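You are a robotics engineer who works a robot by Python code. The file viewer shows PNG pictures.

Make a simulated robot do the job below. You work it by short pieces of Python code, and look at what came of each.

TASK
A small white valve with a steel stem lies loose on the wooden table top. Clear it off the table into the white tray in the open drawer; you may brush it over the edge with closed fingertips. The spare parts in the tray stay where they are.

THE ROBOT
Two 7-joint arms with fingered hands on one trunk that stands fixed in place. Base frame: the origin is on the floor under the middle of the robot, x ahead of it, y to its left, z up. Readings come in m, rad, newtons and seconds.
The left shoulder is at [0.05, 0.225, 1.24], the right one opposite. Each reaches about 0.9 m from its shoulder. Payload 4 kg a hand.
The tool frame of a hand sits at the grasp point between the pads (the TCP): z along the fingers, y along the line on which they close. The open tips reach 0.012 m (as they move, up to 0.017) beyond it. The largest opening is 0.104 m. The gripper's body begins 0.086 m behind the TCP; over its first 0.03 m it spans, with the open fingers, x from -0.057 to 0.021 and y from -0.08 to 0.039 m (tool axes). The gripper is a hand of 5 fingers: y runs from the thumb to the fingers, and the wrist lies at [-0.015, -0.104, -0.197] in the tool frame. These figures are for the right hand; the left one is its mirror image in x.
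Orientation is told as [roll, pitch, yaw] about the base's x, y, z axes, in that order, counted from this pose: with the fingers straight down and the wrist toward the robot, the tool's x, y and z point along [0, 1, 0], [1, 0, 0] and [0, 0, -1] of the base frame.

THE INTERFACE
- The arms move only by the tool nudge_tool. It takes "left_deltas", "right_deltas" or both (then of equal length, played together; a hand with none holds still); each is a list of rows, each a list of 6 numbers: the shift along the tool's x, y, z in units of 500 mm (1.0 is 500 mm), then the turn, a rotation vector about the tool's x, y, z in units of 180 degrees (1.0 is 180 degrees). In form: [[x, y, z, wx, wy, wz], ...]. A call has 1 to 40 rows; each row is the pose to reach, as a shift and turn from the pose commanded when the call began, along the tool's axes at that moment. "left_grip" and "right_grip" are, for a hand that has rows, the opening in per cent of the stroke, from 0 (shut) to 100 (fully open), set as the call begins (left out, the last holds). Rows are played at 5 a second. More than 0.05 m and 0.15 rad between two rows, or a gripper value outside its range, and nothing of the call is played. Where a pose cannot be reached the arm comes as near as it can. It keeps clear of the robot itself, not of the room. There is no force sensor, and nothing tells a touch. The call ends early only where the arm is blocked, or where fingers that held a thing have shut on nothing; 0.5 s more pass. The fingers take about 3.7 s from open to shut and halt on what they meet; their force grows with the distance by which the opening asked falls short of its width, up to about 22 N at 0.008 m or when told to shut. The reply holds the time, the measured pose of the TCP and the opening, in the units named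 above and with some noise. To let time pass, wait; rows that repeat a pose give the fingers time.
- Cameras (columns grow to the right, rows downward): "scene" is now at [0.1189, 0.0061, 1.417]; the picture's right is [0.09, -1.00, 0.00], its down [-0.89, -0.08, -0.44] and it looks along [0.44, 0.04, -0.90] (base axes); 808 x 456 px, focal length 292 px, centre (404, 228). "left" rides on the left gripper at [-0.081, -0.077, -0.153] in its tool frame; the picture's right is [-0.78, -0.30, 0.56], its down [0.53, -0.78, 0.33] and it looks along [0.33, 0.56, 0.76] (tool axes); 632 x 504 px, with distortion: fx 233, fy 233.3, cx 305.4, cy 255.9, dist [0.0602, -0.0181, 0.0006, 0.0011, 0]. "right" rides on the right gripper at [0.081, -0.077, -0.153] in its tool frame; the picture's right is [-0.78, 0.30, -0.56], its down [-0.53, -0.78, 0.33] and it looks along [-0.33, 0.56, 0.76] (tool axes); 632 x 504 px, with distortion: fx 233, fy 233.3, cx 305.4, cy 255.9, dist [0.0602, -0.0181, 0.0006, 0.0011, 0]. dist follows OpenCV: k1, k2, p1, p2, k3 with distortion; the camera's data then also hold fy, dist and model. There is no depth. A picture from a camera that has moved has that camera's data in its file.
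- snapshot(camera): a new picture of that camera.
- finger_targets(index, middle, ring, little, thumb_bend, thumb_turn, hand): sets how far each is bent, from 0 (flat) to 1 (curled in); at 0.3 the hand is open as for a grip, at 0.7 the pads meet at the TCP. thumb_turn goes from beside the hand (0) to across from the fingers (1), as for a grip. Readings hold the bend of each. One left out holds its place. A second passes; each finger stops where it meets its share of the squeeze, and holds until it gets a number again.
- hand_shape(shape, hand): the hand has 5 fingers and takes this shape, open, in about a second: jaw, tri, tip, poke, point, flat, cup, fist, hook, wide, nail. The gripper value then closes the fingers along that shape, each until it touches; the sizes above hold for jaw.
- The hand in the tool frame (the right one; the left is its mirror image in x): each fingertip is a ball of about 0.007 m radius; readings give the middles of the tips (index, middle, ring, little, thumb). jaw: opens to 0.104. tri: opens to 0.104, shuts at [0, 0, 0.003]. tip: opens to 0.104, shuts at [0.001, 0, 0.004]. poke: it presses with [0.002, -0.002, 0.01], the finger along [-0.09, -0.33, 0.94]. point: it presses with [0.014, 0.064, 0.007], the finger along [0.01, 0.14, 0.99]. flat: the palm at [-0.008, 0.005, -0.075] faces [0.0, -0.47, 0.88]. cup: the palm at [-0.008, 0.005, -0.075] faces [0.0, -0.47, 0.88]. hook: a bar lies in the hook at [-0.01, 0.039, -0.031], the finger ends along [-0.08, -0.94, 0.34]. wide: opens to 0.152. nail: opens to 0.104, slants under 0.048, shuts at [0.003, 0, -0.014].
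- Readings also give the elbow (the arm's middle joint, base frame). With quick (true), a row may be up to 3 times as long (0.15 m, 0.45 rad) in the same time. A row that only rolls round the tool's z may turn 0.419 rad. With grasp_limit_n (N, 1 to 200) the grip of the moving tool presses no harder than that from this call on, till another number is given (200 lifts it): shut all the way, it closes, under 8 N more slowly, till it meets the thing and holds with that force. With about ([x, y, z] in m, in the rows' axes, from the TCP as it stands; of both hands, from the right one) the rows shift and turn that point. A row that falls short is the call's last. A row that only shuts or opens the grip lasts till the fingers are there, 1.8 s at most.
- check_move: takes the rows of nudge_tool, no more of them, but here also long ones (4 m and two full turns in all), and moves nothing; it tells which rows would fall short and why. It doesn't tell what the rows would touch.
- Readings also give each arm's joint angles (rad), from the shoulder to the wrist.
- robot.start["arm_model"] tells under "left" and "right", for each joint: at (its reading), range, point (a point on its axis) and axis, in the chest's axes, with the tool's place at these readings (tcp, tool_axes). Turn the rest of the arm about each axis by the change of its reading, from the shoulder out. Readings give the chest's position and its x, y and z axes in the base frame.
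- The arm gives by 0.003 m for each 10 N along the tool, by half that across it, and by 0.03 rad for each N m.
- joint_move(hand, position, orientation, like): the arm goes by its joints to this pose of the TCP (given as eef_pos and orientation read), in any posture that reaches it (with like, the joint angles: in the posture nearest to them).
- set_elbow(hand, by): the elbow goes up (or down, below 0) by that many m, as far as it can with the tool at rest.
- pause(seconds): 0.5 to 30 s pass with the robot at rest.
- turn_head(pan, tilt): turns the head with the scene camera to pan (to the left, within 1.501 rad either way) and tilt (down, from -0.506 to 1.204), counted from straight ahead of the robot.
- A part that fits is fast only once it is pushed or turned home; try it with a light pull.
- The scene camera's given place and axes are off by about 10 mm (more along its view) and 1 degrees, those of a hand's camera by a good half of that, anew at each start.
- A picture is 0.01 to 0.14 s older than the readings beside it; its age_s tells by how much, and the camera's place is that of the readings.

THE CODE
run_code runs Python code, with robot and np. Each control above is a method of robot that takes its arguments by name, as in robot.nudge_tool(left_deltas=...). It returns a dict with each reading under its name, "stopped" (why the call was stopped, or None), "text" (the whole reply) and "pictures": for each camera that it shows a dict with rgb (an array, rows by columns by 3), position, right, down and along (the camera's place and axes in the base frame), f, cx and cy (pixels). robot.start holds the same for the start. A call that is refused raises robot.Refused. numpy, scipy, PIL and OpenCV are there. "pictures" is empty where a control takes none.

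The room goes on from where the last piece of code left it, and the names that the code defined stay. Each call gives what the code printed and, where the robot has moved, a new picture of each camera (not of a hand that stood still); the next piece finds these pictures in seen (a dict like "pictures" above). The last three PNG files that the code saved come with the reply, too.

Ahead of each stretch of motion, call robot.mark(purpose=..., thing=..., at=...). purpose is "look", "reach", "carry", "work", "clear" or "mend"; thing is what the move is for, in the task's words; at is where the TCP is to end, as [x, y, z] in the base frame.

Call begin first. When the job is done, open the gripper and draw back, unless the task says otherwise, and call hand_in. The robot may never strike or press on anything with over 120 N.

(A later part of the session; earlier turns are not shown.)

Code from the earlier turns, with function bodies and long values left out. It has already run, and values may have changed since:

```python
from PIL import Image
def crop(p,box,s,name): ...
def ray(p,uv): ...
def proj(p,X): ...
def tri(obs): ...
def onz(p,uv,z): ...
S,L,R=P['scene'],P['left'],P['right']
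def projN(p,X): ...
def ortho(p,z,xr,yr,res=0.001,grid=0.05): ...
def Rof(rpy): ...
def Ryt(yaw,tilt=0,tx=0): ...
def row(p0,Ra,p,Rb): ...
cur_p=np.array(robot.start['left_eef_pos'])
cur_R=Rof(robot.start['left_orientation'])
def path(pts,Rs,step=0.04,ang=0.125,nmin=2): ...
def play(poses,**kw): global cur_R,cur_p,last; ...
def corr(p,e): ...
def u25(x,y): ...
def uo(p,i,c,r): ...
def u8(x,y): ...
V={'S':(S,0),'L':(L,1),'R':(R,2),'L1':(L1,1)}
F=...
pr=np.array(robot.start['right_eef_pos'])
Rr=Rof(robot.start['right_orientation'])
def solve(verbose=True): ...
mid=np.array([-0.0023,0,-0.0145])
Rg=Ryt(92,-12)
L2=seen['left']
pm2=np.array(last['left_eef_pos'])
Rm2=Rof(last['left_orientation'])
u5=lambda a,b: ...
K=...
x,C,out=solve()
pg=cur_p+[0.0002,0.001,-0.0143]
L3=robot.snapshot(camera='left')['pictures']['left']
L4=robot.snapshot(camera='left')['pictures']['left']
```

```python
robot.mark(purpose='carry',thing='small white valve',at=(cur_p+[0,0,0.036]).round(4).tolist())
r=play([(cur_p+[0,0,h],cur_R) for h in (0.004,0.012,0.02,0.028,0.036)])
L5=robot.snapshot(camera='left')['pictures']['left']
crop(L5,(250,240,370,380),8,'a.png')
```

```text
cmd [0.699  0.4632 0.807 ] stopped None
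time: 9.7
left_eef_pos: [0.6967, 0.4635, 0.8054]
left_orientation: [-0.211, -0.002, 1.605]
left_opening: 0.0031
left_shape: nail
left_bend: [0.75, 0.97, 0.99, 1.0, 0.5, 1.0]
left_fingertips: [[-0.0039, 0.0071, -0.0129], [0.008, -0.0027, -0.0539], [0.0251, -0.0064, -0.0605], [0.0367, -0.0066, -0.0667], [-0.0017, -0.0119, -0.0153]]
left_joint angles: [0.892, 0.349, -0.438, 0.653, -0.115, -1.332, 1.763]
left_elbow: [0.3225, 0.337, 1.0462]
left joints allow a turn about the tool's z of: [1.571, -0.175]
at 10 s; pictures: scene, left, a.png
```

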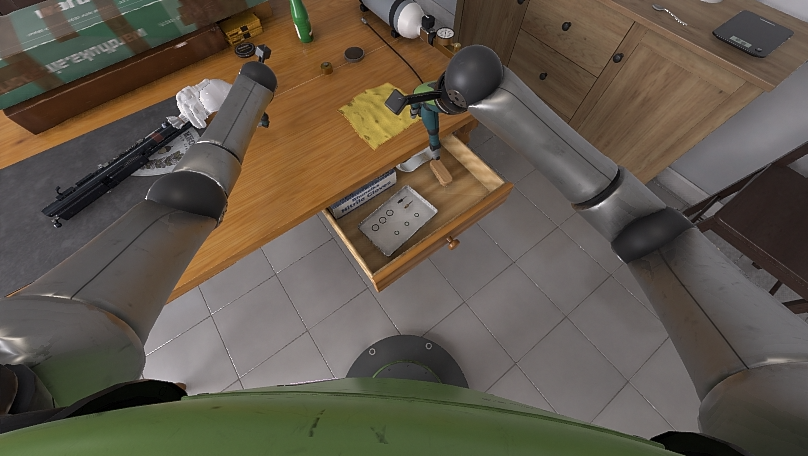

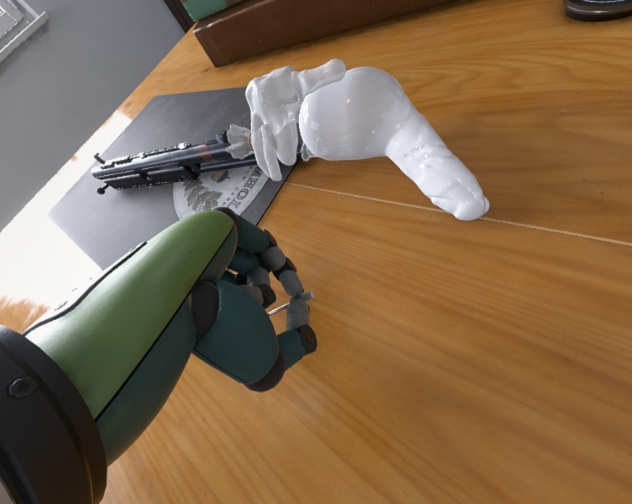

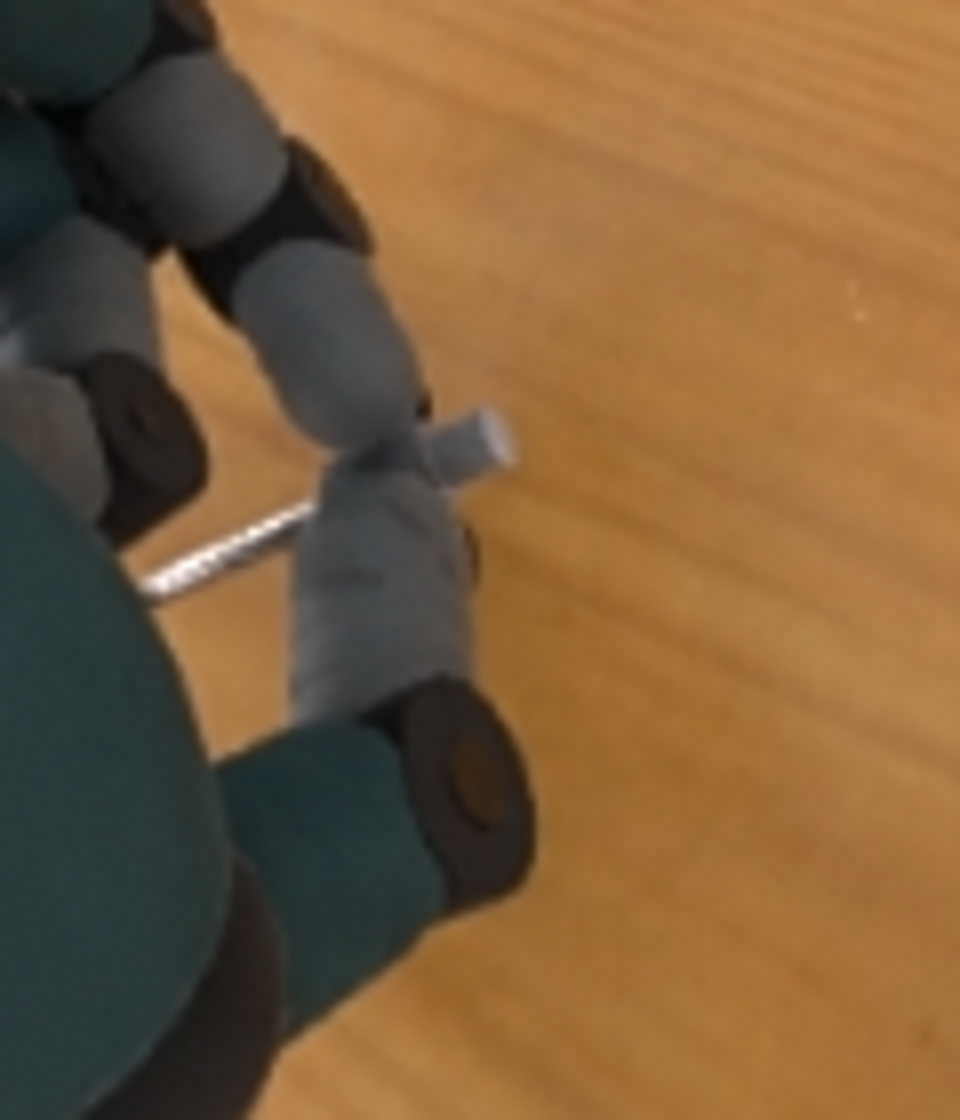

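```python
Rp=Ryt(6,-5)
place=np.array([0.461,0.091,0.676])
pp=place-Rp@mid
hover=pp+[0,0,0.032]
poses=path([[0.615,0.30,0.815],[0.535,0.178,0.808],[0.478,0.110,0.775],hover],[Ryt(42,-8),Ryt(10,-5),Rp,Rp],step=0.03,ang=0.12)
print(len(poses),robot.check_move(left_deltas=[row(cur_p,cur_R,p,Rb) for p,Rb in poses]+[row(cur_p,cur_R,pp-[0,0,0.015],Rp)])['text'])
HL=[((0.015,-0.104,-0.197),0.055),((-0.081,-0.077,-0.153),0.035),((0.018,-0.02,-0.1),0.05),((0.018,0.02,-0.06),0.042),((0,-0.04,-0.04),0.02),((0,0,-0.014),0.012),((0.045,0.03,-0.045),0.015)]
HR=[((-0.015,-0.104,-0.197),0.055),((0.081,-0.077,-0.153),0.035),((-0.018,-0.02,-0.1),0.05),((-0.018,0.04,-0.04),0.042),((0,-0.059,0),0.012),((0.006,0.059,0),0.012)]
e1=onz(C['L'],u25(1000,1237),0.779);e2=onz(C['L'],u25(1560,748),0.779);ed=(e2-e1)/np.linalg.norm(e2-e1);en=np.array([ed[1],-ed[0],0]);print(e1,e2,en)
for p,Rb in poses:
    d=min(np.linalg.norm(p+Rb@a-pr-Rr@b)-ra-rb for a,ra in HL for b,rb in HR)
    dt=min(np.hypot(max((p+Rb@a-e1)@en,0),max((p+Rb@a)[2]-0.779,0))-ra for a,ra in HL)
    print(p.round(3),round(d,3),round(dt,3))
c3=corr(L3,x[6:12]);p3=np.array([0.6983,0.4629,0.7733])
o,d=ray(c3,u8(515,870));o=Rg.T@(o-p3);d=Rg.T@d;print('thumb joint',o+d*(-0.011-o[0])/d[0])
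print([onz(C['R'],uv,0.682) for uv in [(70,277),(227,286),(223,365),(40,387)]])
```

```text
21 every row is in reach
left fingertips at the last pose, as now bent (base frame): [[0.467, 0.09, 0.659], [0.456, 0.105, 0.699], [0.451, 0.122, 0.705], [0.449, 0.134, 0.71], [0.448, 0.091, 0.661]]
[0.2658 0.495  0.779 ] [0.4913 0.2426 0.779 ] [-0.74572793 -0.66625059  0.        ]
[0.696 0.456 0.808] 0.257 0.031
[0.69  0.442 0.809] 0.246 0.032
[0.68  0.422 0.811] 0.233 0.034
[0.67  0.401 0.813] 0.221 0.035
[0.659 0.38  0.814] 0.209 0.036
[0.648 0.358 0.814] 0.19 0.037
[0.636 0.336 0.815] 0.165 0.038
[0.623 0.314 0.815] 0.142 0.038
[0.61  0.291 0.815] 0.122 0.038
[0.596 0.268 0.814] 0.105 0.037
[0.58  0.243 0.813] 0.093 0.036
[0.564 0.219 0.812] 0.089 0.035
[0.547 0.195 0.81 ] 0.086 0.033
[0.531 0.172 0.807] 0.08 0.033
[0.511 0.148 0.8  ] 0.07 0.04
[0.492 0.126 0.79 ] 0.069 0.042
[0.479 0.111 0.776] 0.076 0.044
[0.47  0.102 0.757] 0.084 0.045
[0.464 0.095 0.729] 0.098 0.047
[0.461 0.092 0.706] 0.111 0.051
[0.461 0.092 0.693] 0.119 0.051
thumb joint [-0.011      -0.03985567 -0.0218887 ]
[array([0.4768, 0.1702, 0.682 ]), array([0.627 , 0.0419, 0.682 ]), array([ 0.5444, -0.055 ,  0.682 ]), array([0.3963, 0.0745, 0.682 ])]
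at 10 s; pictures: scene
```

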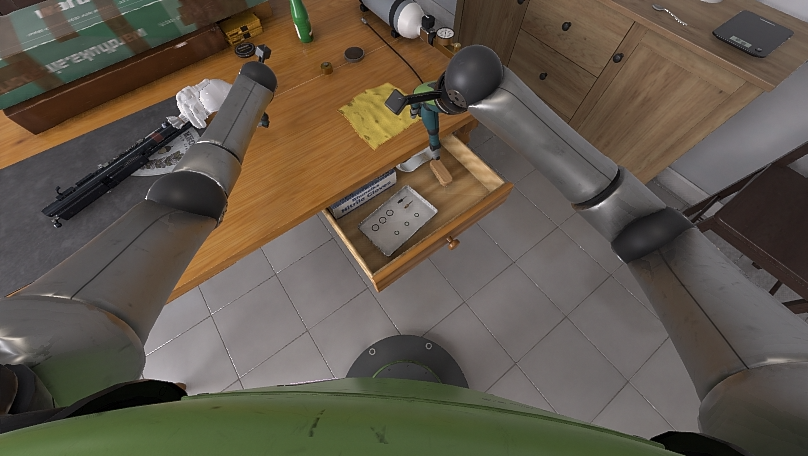

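```python
Rp=Ryt(16,-5)
place=np.array([0.464,0.090,0.676])
pp=place-Rp@mid
hover=pp+[0,0,0.028]
poses=path([[0.615,0.30,0.813],[0.535,0.178,0.803],[0.481,0.110,0.765],hover],[Ryt(46,-8),Ryt(18,-5),Rp,Rp],step=0.03,ang=0.12)
robot.mark(purpose='carry',thing='small white valve',at=pp.round(4).tolist())
r=play(poses)
L6=robot.snapshot(camera='left')['pictures']['left']
R6=robot.snapshot(camera='right')['pictures']['right']
crop(L6,(220,190,460,400),5,'a.png')
crop(R6,(0,180,350,490),3,'b.png')
```

```text
cmd [0.4637 0.091  0.6894] stopped None
time: 14.2
left_eef_pos: [0.4633, 0.0915, 0.6906]
left_orientation: [-0.085, -0.001, 0.277]
left_opening: 0.003
left_shape: nail
left_bend: [0.75, 0.97, 0.99, 1.0, 0.5, 1.0]
left_fingertips: [[-0.0039, 0.0071, -0.0129], [0.008, -0.0027, -0.0539], [0.0251, -0.0064, -0.0605], [0.0368, -0.0068, -0.068], [-0.0017, -0.0119, -0.0153]]
left_joint angles: [0.232, 0.384, -0.915, 1.674, -0.176, -1.215, 1.309]
left_elbow: [0.139, 0.3423, 0.9203]
left joints allow a turn about the tool's z of: [1.222, -1.396]
at 14 s; pictures: scene, left, a.png, b.png
```

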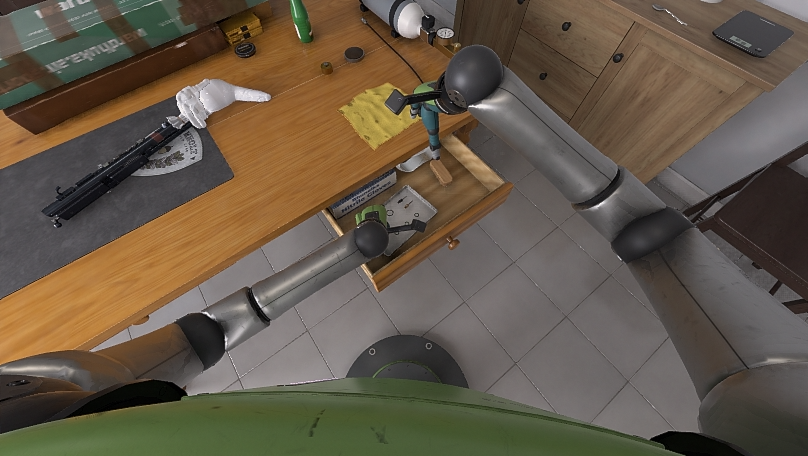

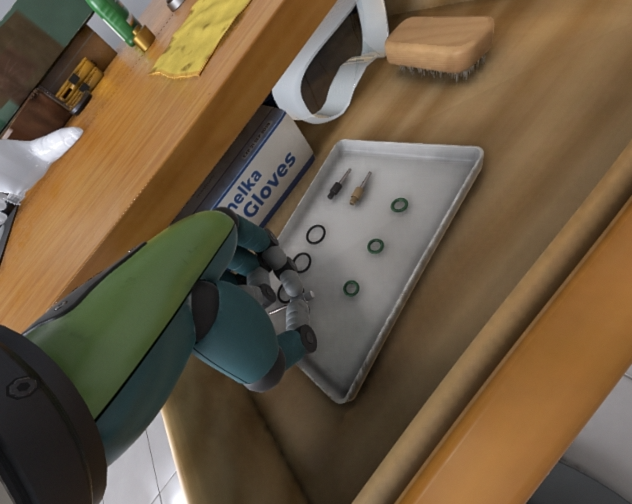

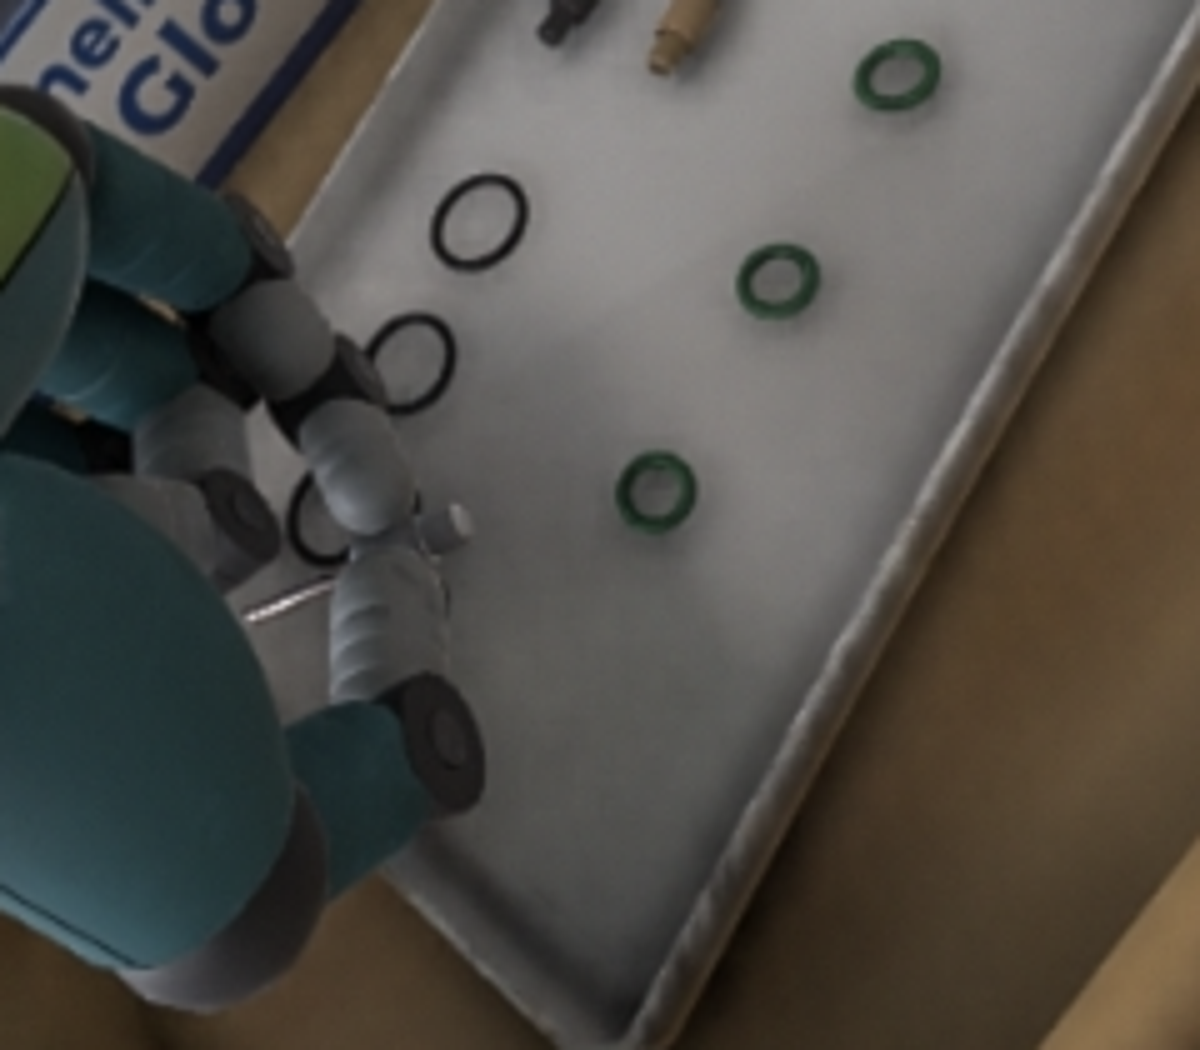

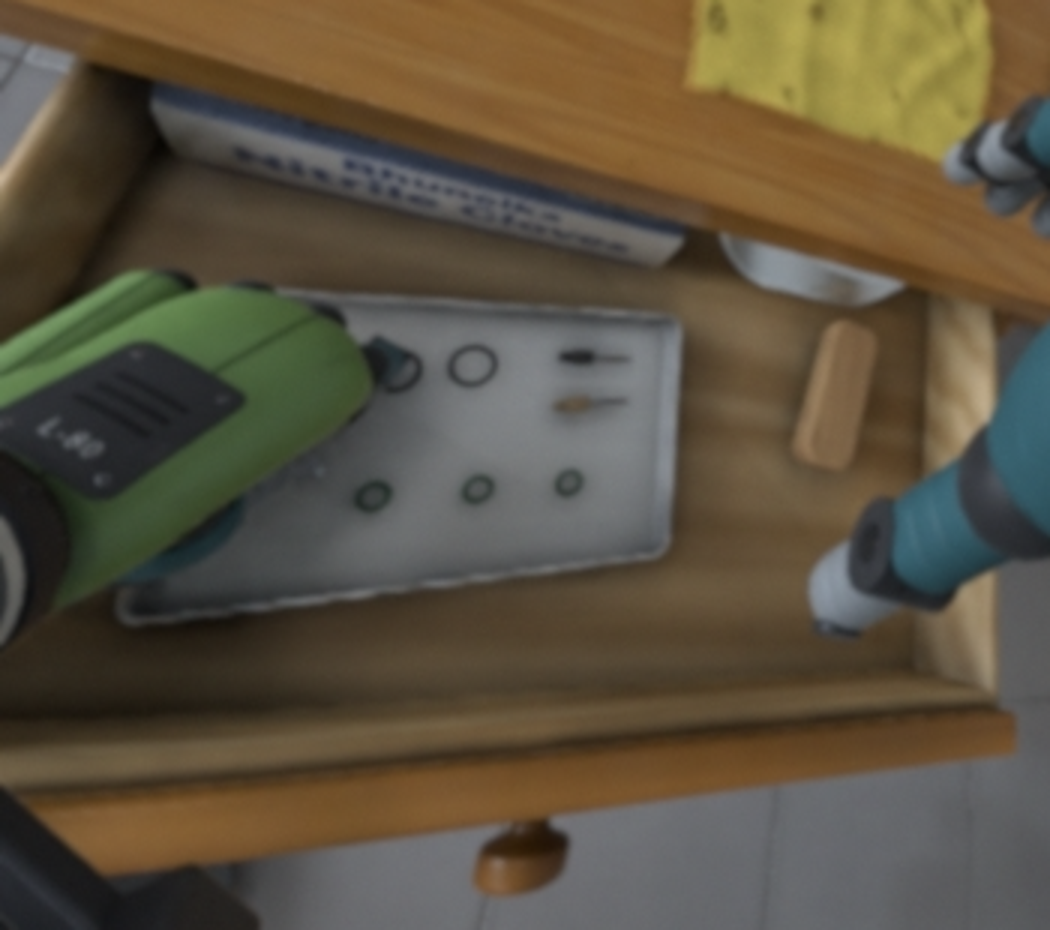

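```python
V['L6']=(L6,1)
u6=lambda a,b:(220+a/5-.5,190+b/5-.5)
for n,uv in [('o3',(480,222)),('o2',(409,363)),('g1',(656,492)),('g2',(779,280)),('g3',(897,74))]: F[n][1].append(('L6',u6(*uv),.3))
F['cloth2'][1].append(('L6',(199.5,76),1.2));F['cloth'][1].append(('L6',(150.5,73),1.2))
F['corner']=(None,[('L6',(342,401),1),('R',(42,385.5),1),('S',(387.5,254.5),1)])
x,C,out=solve()
```

```text
cost 46.60376689755787 94
[[ 0.002  -0.0015  0.0094 -0.0036 -0.0014  0.0056]
 [ 0.0017 -0.0005  0.0057  0.0001  0.0006  0.0028]
 [-0.0042  0.0049  0.0064 -0.0067  0.009  -0.0093]]
table 0.7777 0.0015 tray 0.6677 0.0017
body [0.6983 0.4626 0.7835] [0.0006 0.0007 0.0015] [('L1', [0.1, -0.3]), ('L', [0.0, 0.6]), ('S', [0.3, 0.2]), ('R', [0.4, 0.2]), ('L2', [-0.1, 0.2])]
tip [0.673  0.4591 0.7813] [0.0007 0.0006 0.0015] [('L1', [0.1, -0.1]), ('L', [-0.0, 0.1]), ('S', [-0.2, 0.4]), ('R', [0.1, -0.4]), ('L2', [-0.0, 0.1])]
end [0.7101 0.4635 0.7854] [0.0006 0.0008 0.0017] [('L1', [0.2, -0.0]), ('L', [0.4, 0.1]), ('S', [0.7, 0.2]), ('R', [-0.2, 0.0]), ('L2', [-0.2, -0.0])]
cloth [0.8116 0.2647 0.7786] [0.0016 0.0011 0.0017] [('S', [0.4, 0.4]), ('L', [-0.2, -0.9]), ('R', [-1.8, -0.3]), ('L6', [0.5, 0.2])]
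cloth2 [0.6678 0.136  0.7789] [0.0016 0.0011 0.0016] [('S', [-0.5, 0.2]), ('R', [-0.0, -0.0]), ('L6', [0.5, -0.3])]
matfar [0.1494 0.9429 0.7806] [0.0032 0.0032 0.0018] [('L', [-0.2, -0.1]), ('L1', [0.1, -0.3]), ('L2', [-0.1, 0.5])]
matnear [0.5491 0.4944 0.7805] [0.0011 0.0011 0.0018] [('L', [0.0, 0.2]), ('S', [-0.0, -0.4])]
logotip [0.5975 0.6004 0.7806] [0.0013 0.0015 0.0018] [('L', [0.0, 0.2]), ('S', [0.0, -0.2])]
tri [0.5986 0.6255 0.7806] [0.0011 0.0013 0.0018] [('L', [0.0, 0.0]), ('S', [-0.1, -0.1])]
O [0.6516 0.6565 0.7793] [0.0009 0.0012 0.0015] [('L', [0.1, -0.4]), ('S', [-0.3, 0.4]), ('L1', [-1.2, 1.4]), ('L2', [0.8, -1.3])]
seam [0.7101 0.6319 0.7796] [0.0008 0.0018 0.0017] [('L', [-1.3, -0.8]), ('L1', [0.2, 0.0]), ('L2', [-0.1, 0.1])]
matback [0.8462 0.7631 0.781 ] [0.0014 0.0026 0.0018] [('L', [-1.4, 0.2]), ('L1', [0.2, 0.3])]
brass [0.985  0.3299 0.8031] [0.0094 0.0016 0.0063] [('L', [0.0, 0.1]), ('S', [-0.0, -0.7])]
o1 [0.484  0.1204 0.6677] [0.0009 0.0009 0.0018] [('S', [-0.1, 0.2]), ('R', [0.1, 0.0])]
o2 [0.5095 0.1024 0.6676] [0.0009 0.0008 0.0017] [('S', [0.1, -0.1]), ('R', [0.1, 0.1]), ('L6', [-0.1, 0.1])]
o3 [0.535  0.0846 0.6676] [0.0011 0.0008 0.0017] [('S', [-0.1, -0.0]), ('R', [0.0, 0.1]), ('L6', [-0.0, -0.0])]
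g1 [0.4733 0.0585 0.6677] [0.0008 0.0008 0.0017] [('S', [-0.1, -0.1]), ('R', [0.1, 0.1]), ('L6', [-0.0, 0.0])]
g2 [0.504  0.0324 0.6676] [0.001  0.0007 0.0017] [('S', [0.0, -0.1]), ('R', [0.0, 0.0]), ('L6', [-0.0, 0.0])]
g3 [0.5347 0.0067 0.6677] [0.0011 0.0008 0.0017] [('S', [0.1, -0.1]), ('R', [0.0, -0.1]), ('L6', [0.0, 0.0])]
corner [0.3987 0.0728 0.6792] [0.0009 0.0013 0.0035] [('L6', [-0.1, -0.5]), ('R', [-0.5, 0.2]), ('S', [0.6, 0.6])]
L1 [-0.9 -0.6]
L1 [1.6 2. ]
L [-0.8 -3.4]
R [-2.9 -0.6]
S [0.3 0.7]
S [ 0.  -0.4]
L2 [ 0.1 -0.8]
L2 [0.4 0.4]
at 14 s; pictures: none, as the robot has not moved
```

```python
pp=np.array([0.4642,0.0888,0.6622])
robot.mark(purpose='carry',thing='small white valve',at=pp.tolist())
r=play(path([pp],[Rp],step=0.01))
L7=robot.snapshot(camera='left')['pictures']['left']
crop(L7,(220,190,460,400),5,'a.png')
c7=corr(L7,x[6:12])
for n in ['o3','g1','g2','g3']:print(n,(proj(c7,out[n])+.5-[220,190])*5)
```

```text
cmd [0.4642 0.0888 0.6622] stopped None
time: 15.5
left_eef_pos: [0.4628, 0.0898, 0.6612]
left_orientation: [-0.085, -0.001, 0.277]
left_opening: 0.0031
left_shape: nail
left_bend: [0.75, 0.97, 0.99, 1.0, 0.5, 1.0]
left_fingertips: [[-0.0042, 0.0066, -0.0138], [0.008, -0.0027, -0.0539], [0.0251, -0.0064, -0.0605], [0.0368, -0.0068, -0.068], [-0.0029, -0.0124, -0.015]]
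left_joint angles: [0.223, 0.356, -0.92, 1.58, -0.211, -1.14, 1.335]
left_elbow: [0.1356, 0.3314, 0.9157]
left joints allow a turn about the tool's z of: [1.222, -1.222]
o3 [392.32778411 168.93707086]
g1 [570.16386126 462.12969486]
g2 [710.62578001 223.30849063]
g3 [845.09321557  -8.10295503]
at 16 s; pictures: scene, left, a.png
```

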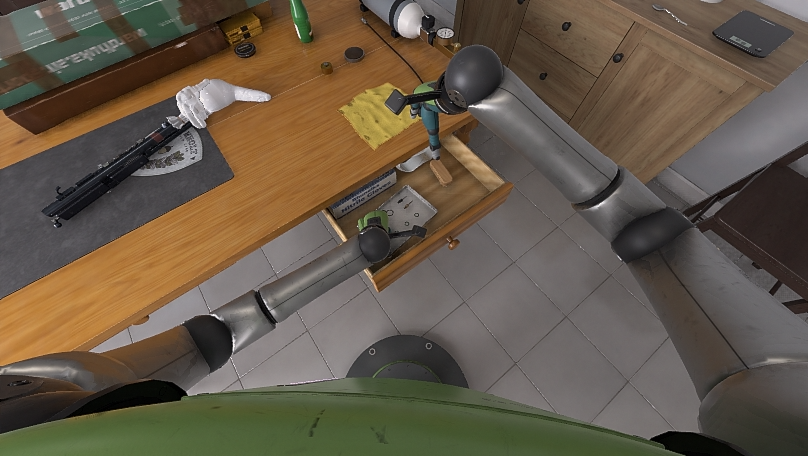

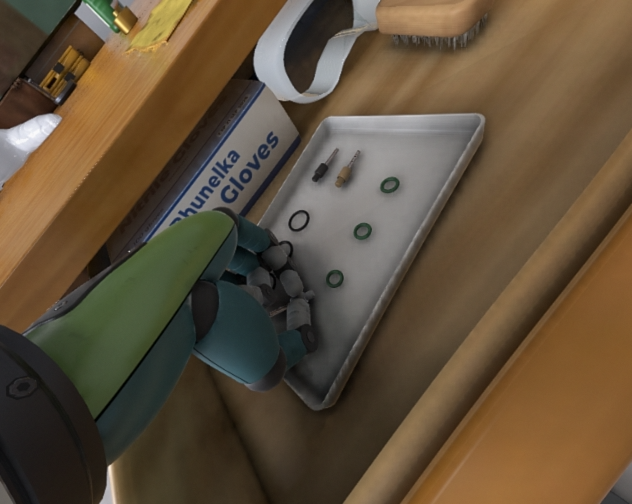

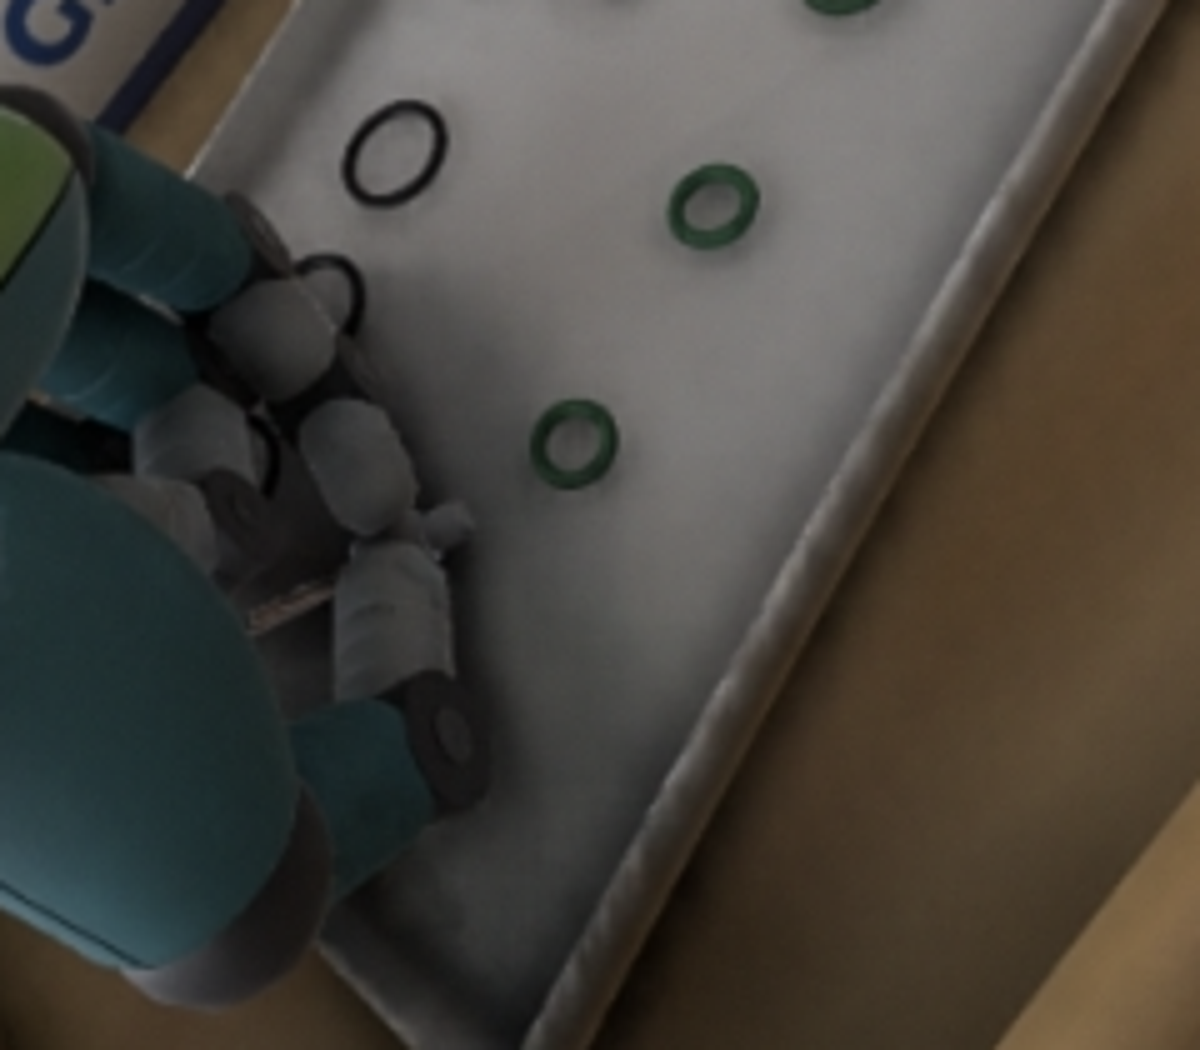

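```python
robot.mark(purpose='clear',thing='small white valve',at=[0.42,0.20,0.90])
r=play([(cur_p,cur_R)],left_grip=17)
L8=robot.snapshot(camera='left')['pictures']['left']
im=np.clip(L8['rgb'].astype(float)*1.8,0,255).astype('u1')
crop({'rgb':im},(220,190,460,400),5,'a.png')
```

```text
cmd [0.4642 0.0888 0.6622] stopped None
time: 17.0
left_eef_pos: [0.4631, 0.0897, 0.6617]
left_orientation: [-0.085, -0.001, 0.277]
left_opening: 0.0167
left_shape: nail
left_bend: [0.72, 0.93, 0.95, 0.97, 0.5, 1.0]
left_fingertips: [[-0.0028, 0.0158, -0.0128], [0.0085, -0.0039, -0.0467], [0.0253, -0.0076, -0.0556], [0.0371, -0.0081, -0.062], [-0.0032, -0.0162, -0.0154]]
left_joint angles: [0.223, 0.356, -0.92, 1.58, -0.211, -1.141, 1.335]
left_elbow: [0.1377, 0.3313, 0.9134]
left joints allow a turn about the tool's z of: [1.222, -1.222]
at 17 s; pictures: scene, left, a.png
```

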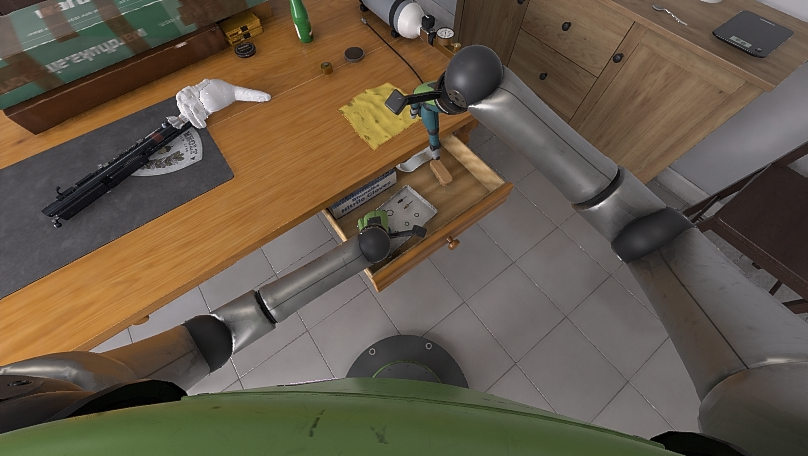

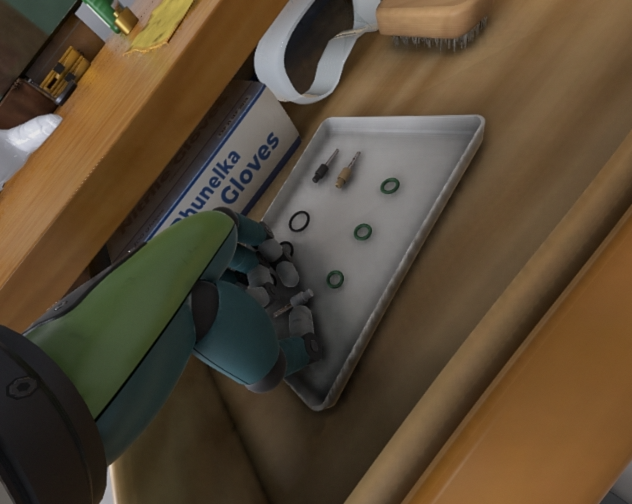

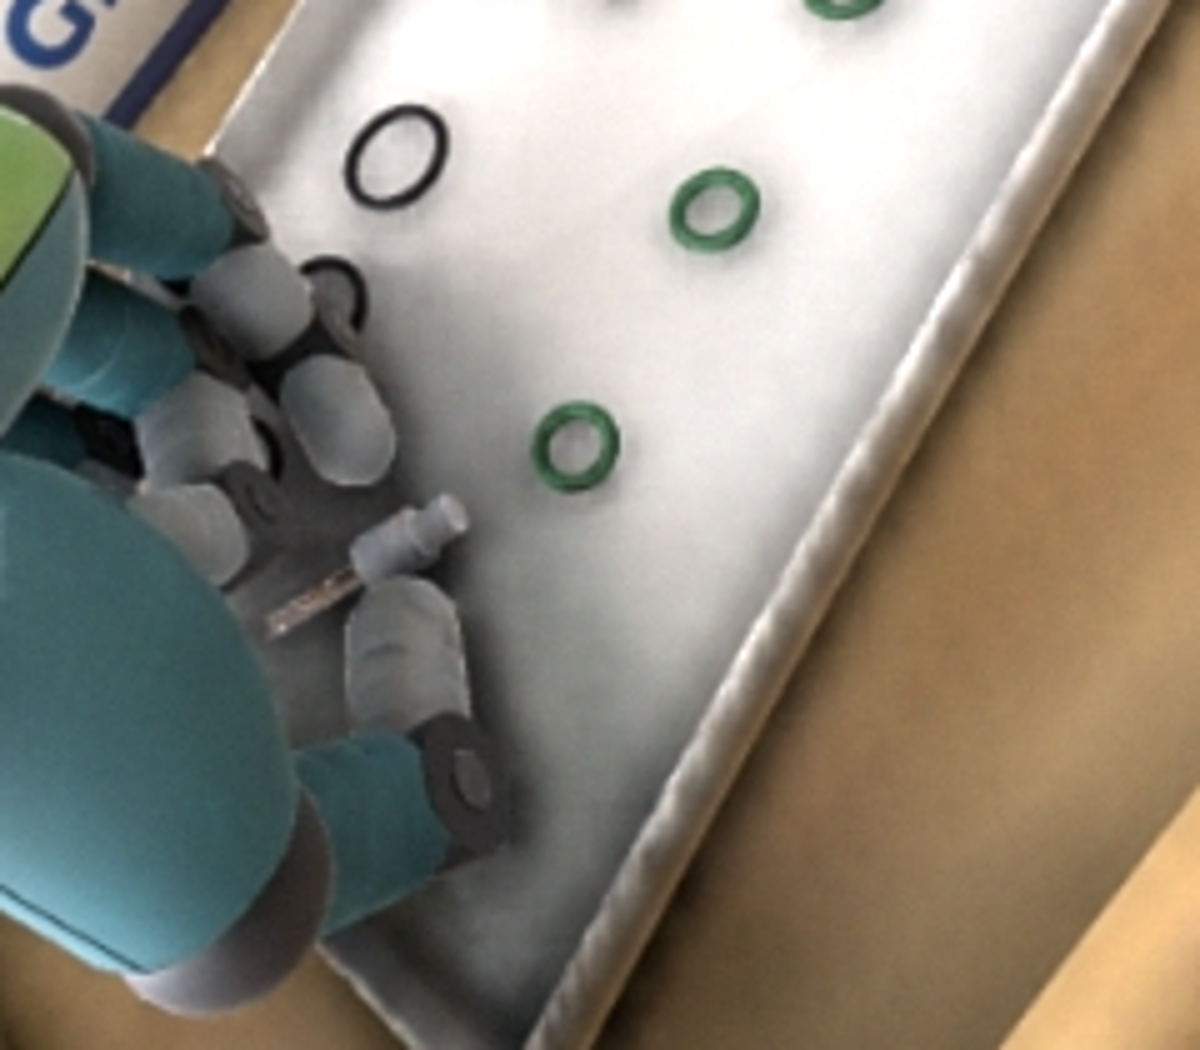

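```python
end=np.array([0.43,0.27,0.93])
robot.mark(purpose='clear',thing='small white valve',at=end.tolist())
p0=cur_p.copy()
up=[(p0+[0,0,h],Rp) for h in (0.008,0.026,0.05)]
cur_p=up[-1][0]
back=path([[0.452,0.105,0.81],end],[Ryt(16,-3),Ryt(16,0)],step=0.038)
cur_p=p0
ck=robot.check_move(left_deltas=[row(cur_p,cur_R,p,Rb) for p,Rb in up+back])['text'];print(ck)
HL2=HL+[((0,0.06,0),0.012),((0,-0.06,0),0.012)]
dm=min(np.linalg.norm(p+Rb@a-pr-Rr@b)-ra-rb for p,Rb in back for a,ra in HL2 for b,rb in HR)
dt=min(np.hypot(max((p+Rb@a-e1)@en,0),max((p+Rb@a)[2]-0.779,0))-ra for p,Rb in back for a,ra in HL2)
print(dm,dt)
if 'every row' in ck and dm>0.03 and dt>0.025:
    play(up);play(back,left_grip=100)
    R9=robot.snapshot(camera='right')['pictures']['right']
    a=np.hstack([R['rgb'][190:490,0:350],R9['rgb'][190:490,0:350]])
    Image.fromarray(a).resize((1750,750),Image.BICUBIC).save('a.png')
```

```text
every row is in reach
left fingertips at the last pose, as now bent (base frame): [[0.445, 0.272, 0.943], [0.423, 0.277, 0.977], [0.415, 0.292, 0.986], [0.411, 0.304, 0.992], [0.414, 0.263, 0.945]]
0.038922928934983364 0.05370338179975551
cmd [0.4642 0.0888 0.7122] stopped None
time: 18.1
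left_eef_pos: [0.4632, 0.0906, 0.7125]
left_orientation: [-0.085, -0.002, 0.277]
left_opening: 0.0167
left_shape: nail
left_bend: [0.72, 0.93, 0.95, 0.97, 0.5, 1.0]
left_fingertips: [[-0.0028, 0.0158, -0.0128], [0.0085, -0.0039, -0.0467], [0.0254, -0.0077, -0.0557], [0.0371, -0.0081, -0.062], [-0.0032, -0.0162, -0.0154]]
left_joint angles: [0.243, 0.394, -0.909, 1.738, -0.157, -1.274, 1.292]
left_elbow: [0.1409, 0.344, 0.9224]
left joints allow a turn about the tool's z of: [1.396, -1.396]
cmd [0.43 0.27 0.93] stopped None
time: 20.6
left_eef_pos: [0.4302, 0.2707, 0.93]
left_orientation: [-0.004, 0.0, 0.275]
left_opening: 0.0982
left_shape: nail
left_bend: [0.33, 0.93, 0.95, 0.97, 0.32, 0.97]
left_fingertips: [[-0.0014, 0.0536, 0.0035], [0.0085, -0.0039, -0.0467], [0.0254, -0.0077, -0.0557], [0.0371, -0.0081, -0.062], [-0.0002, -0.0595, 0.0022]]
left_joint angles: [0.213, 0.885, -0.421, 2.354, 0.393, -1.63, 1.045]
left_elbow: [0.1166, 0.4926, 1.0217]
left joints allow a turn about the tool's z of: [4.363, -0.524]
at 21 s; pictures: scene, left, a.png
```

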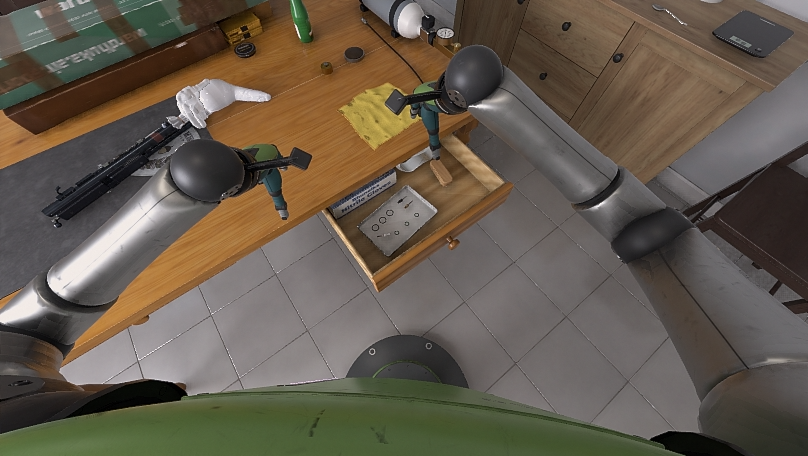

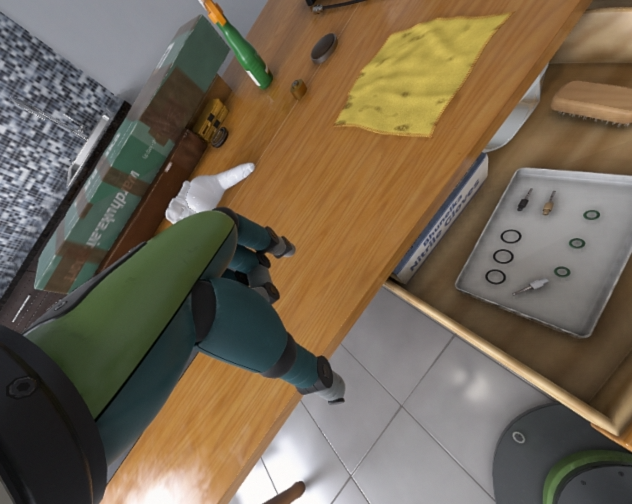

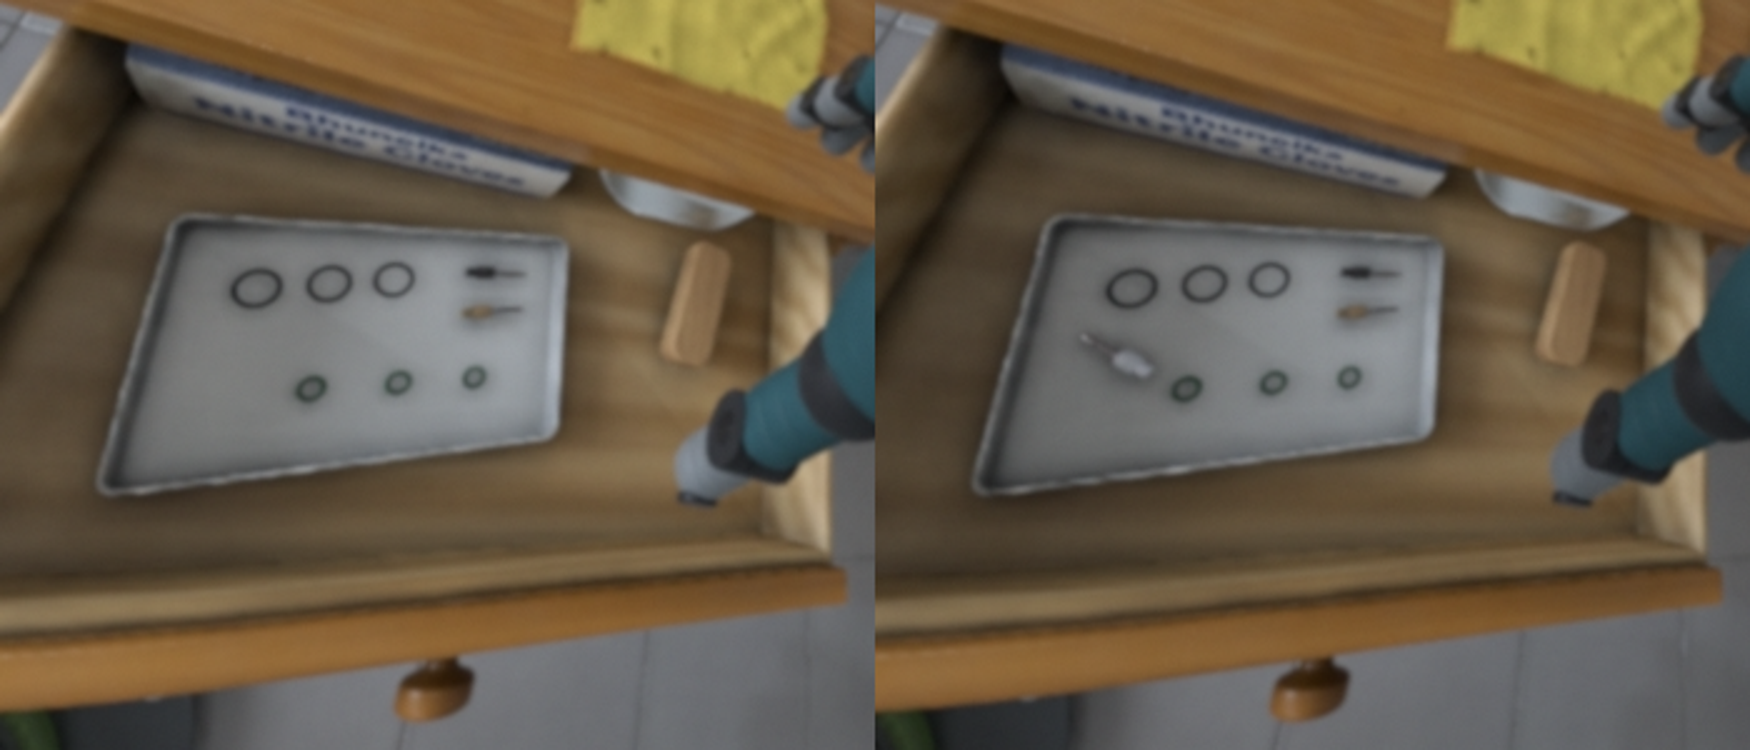

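Request:
hand_in()

```text
Handed in.
```

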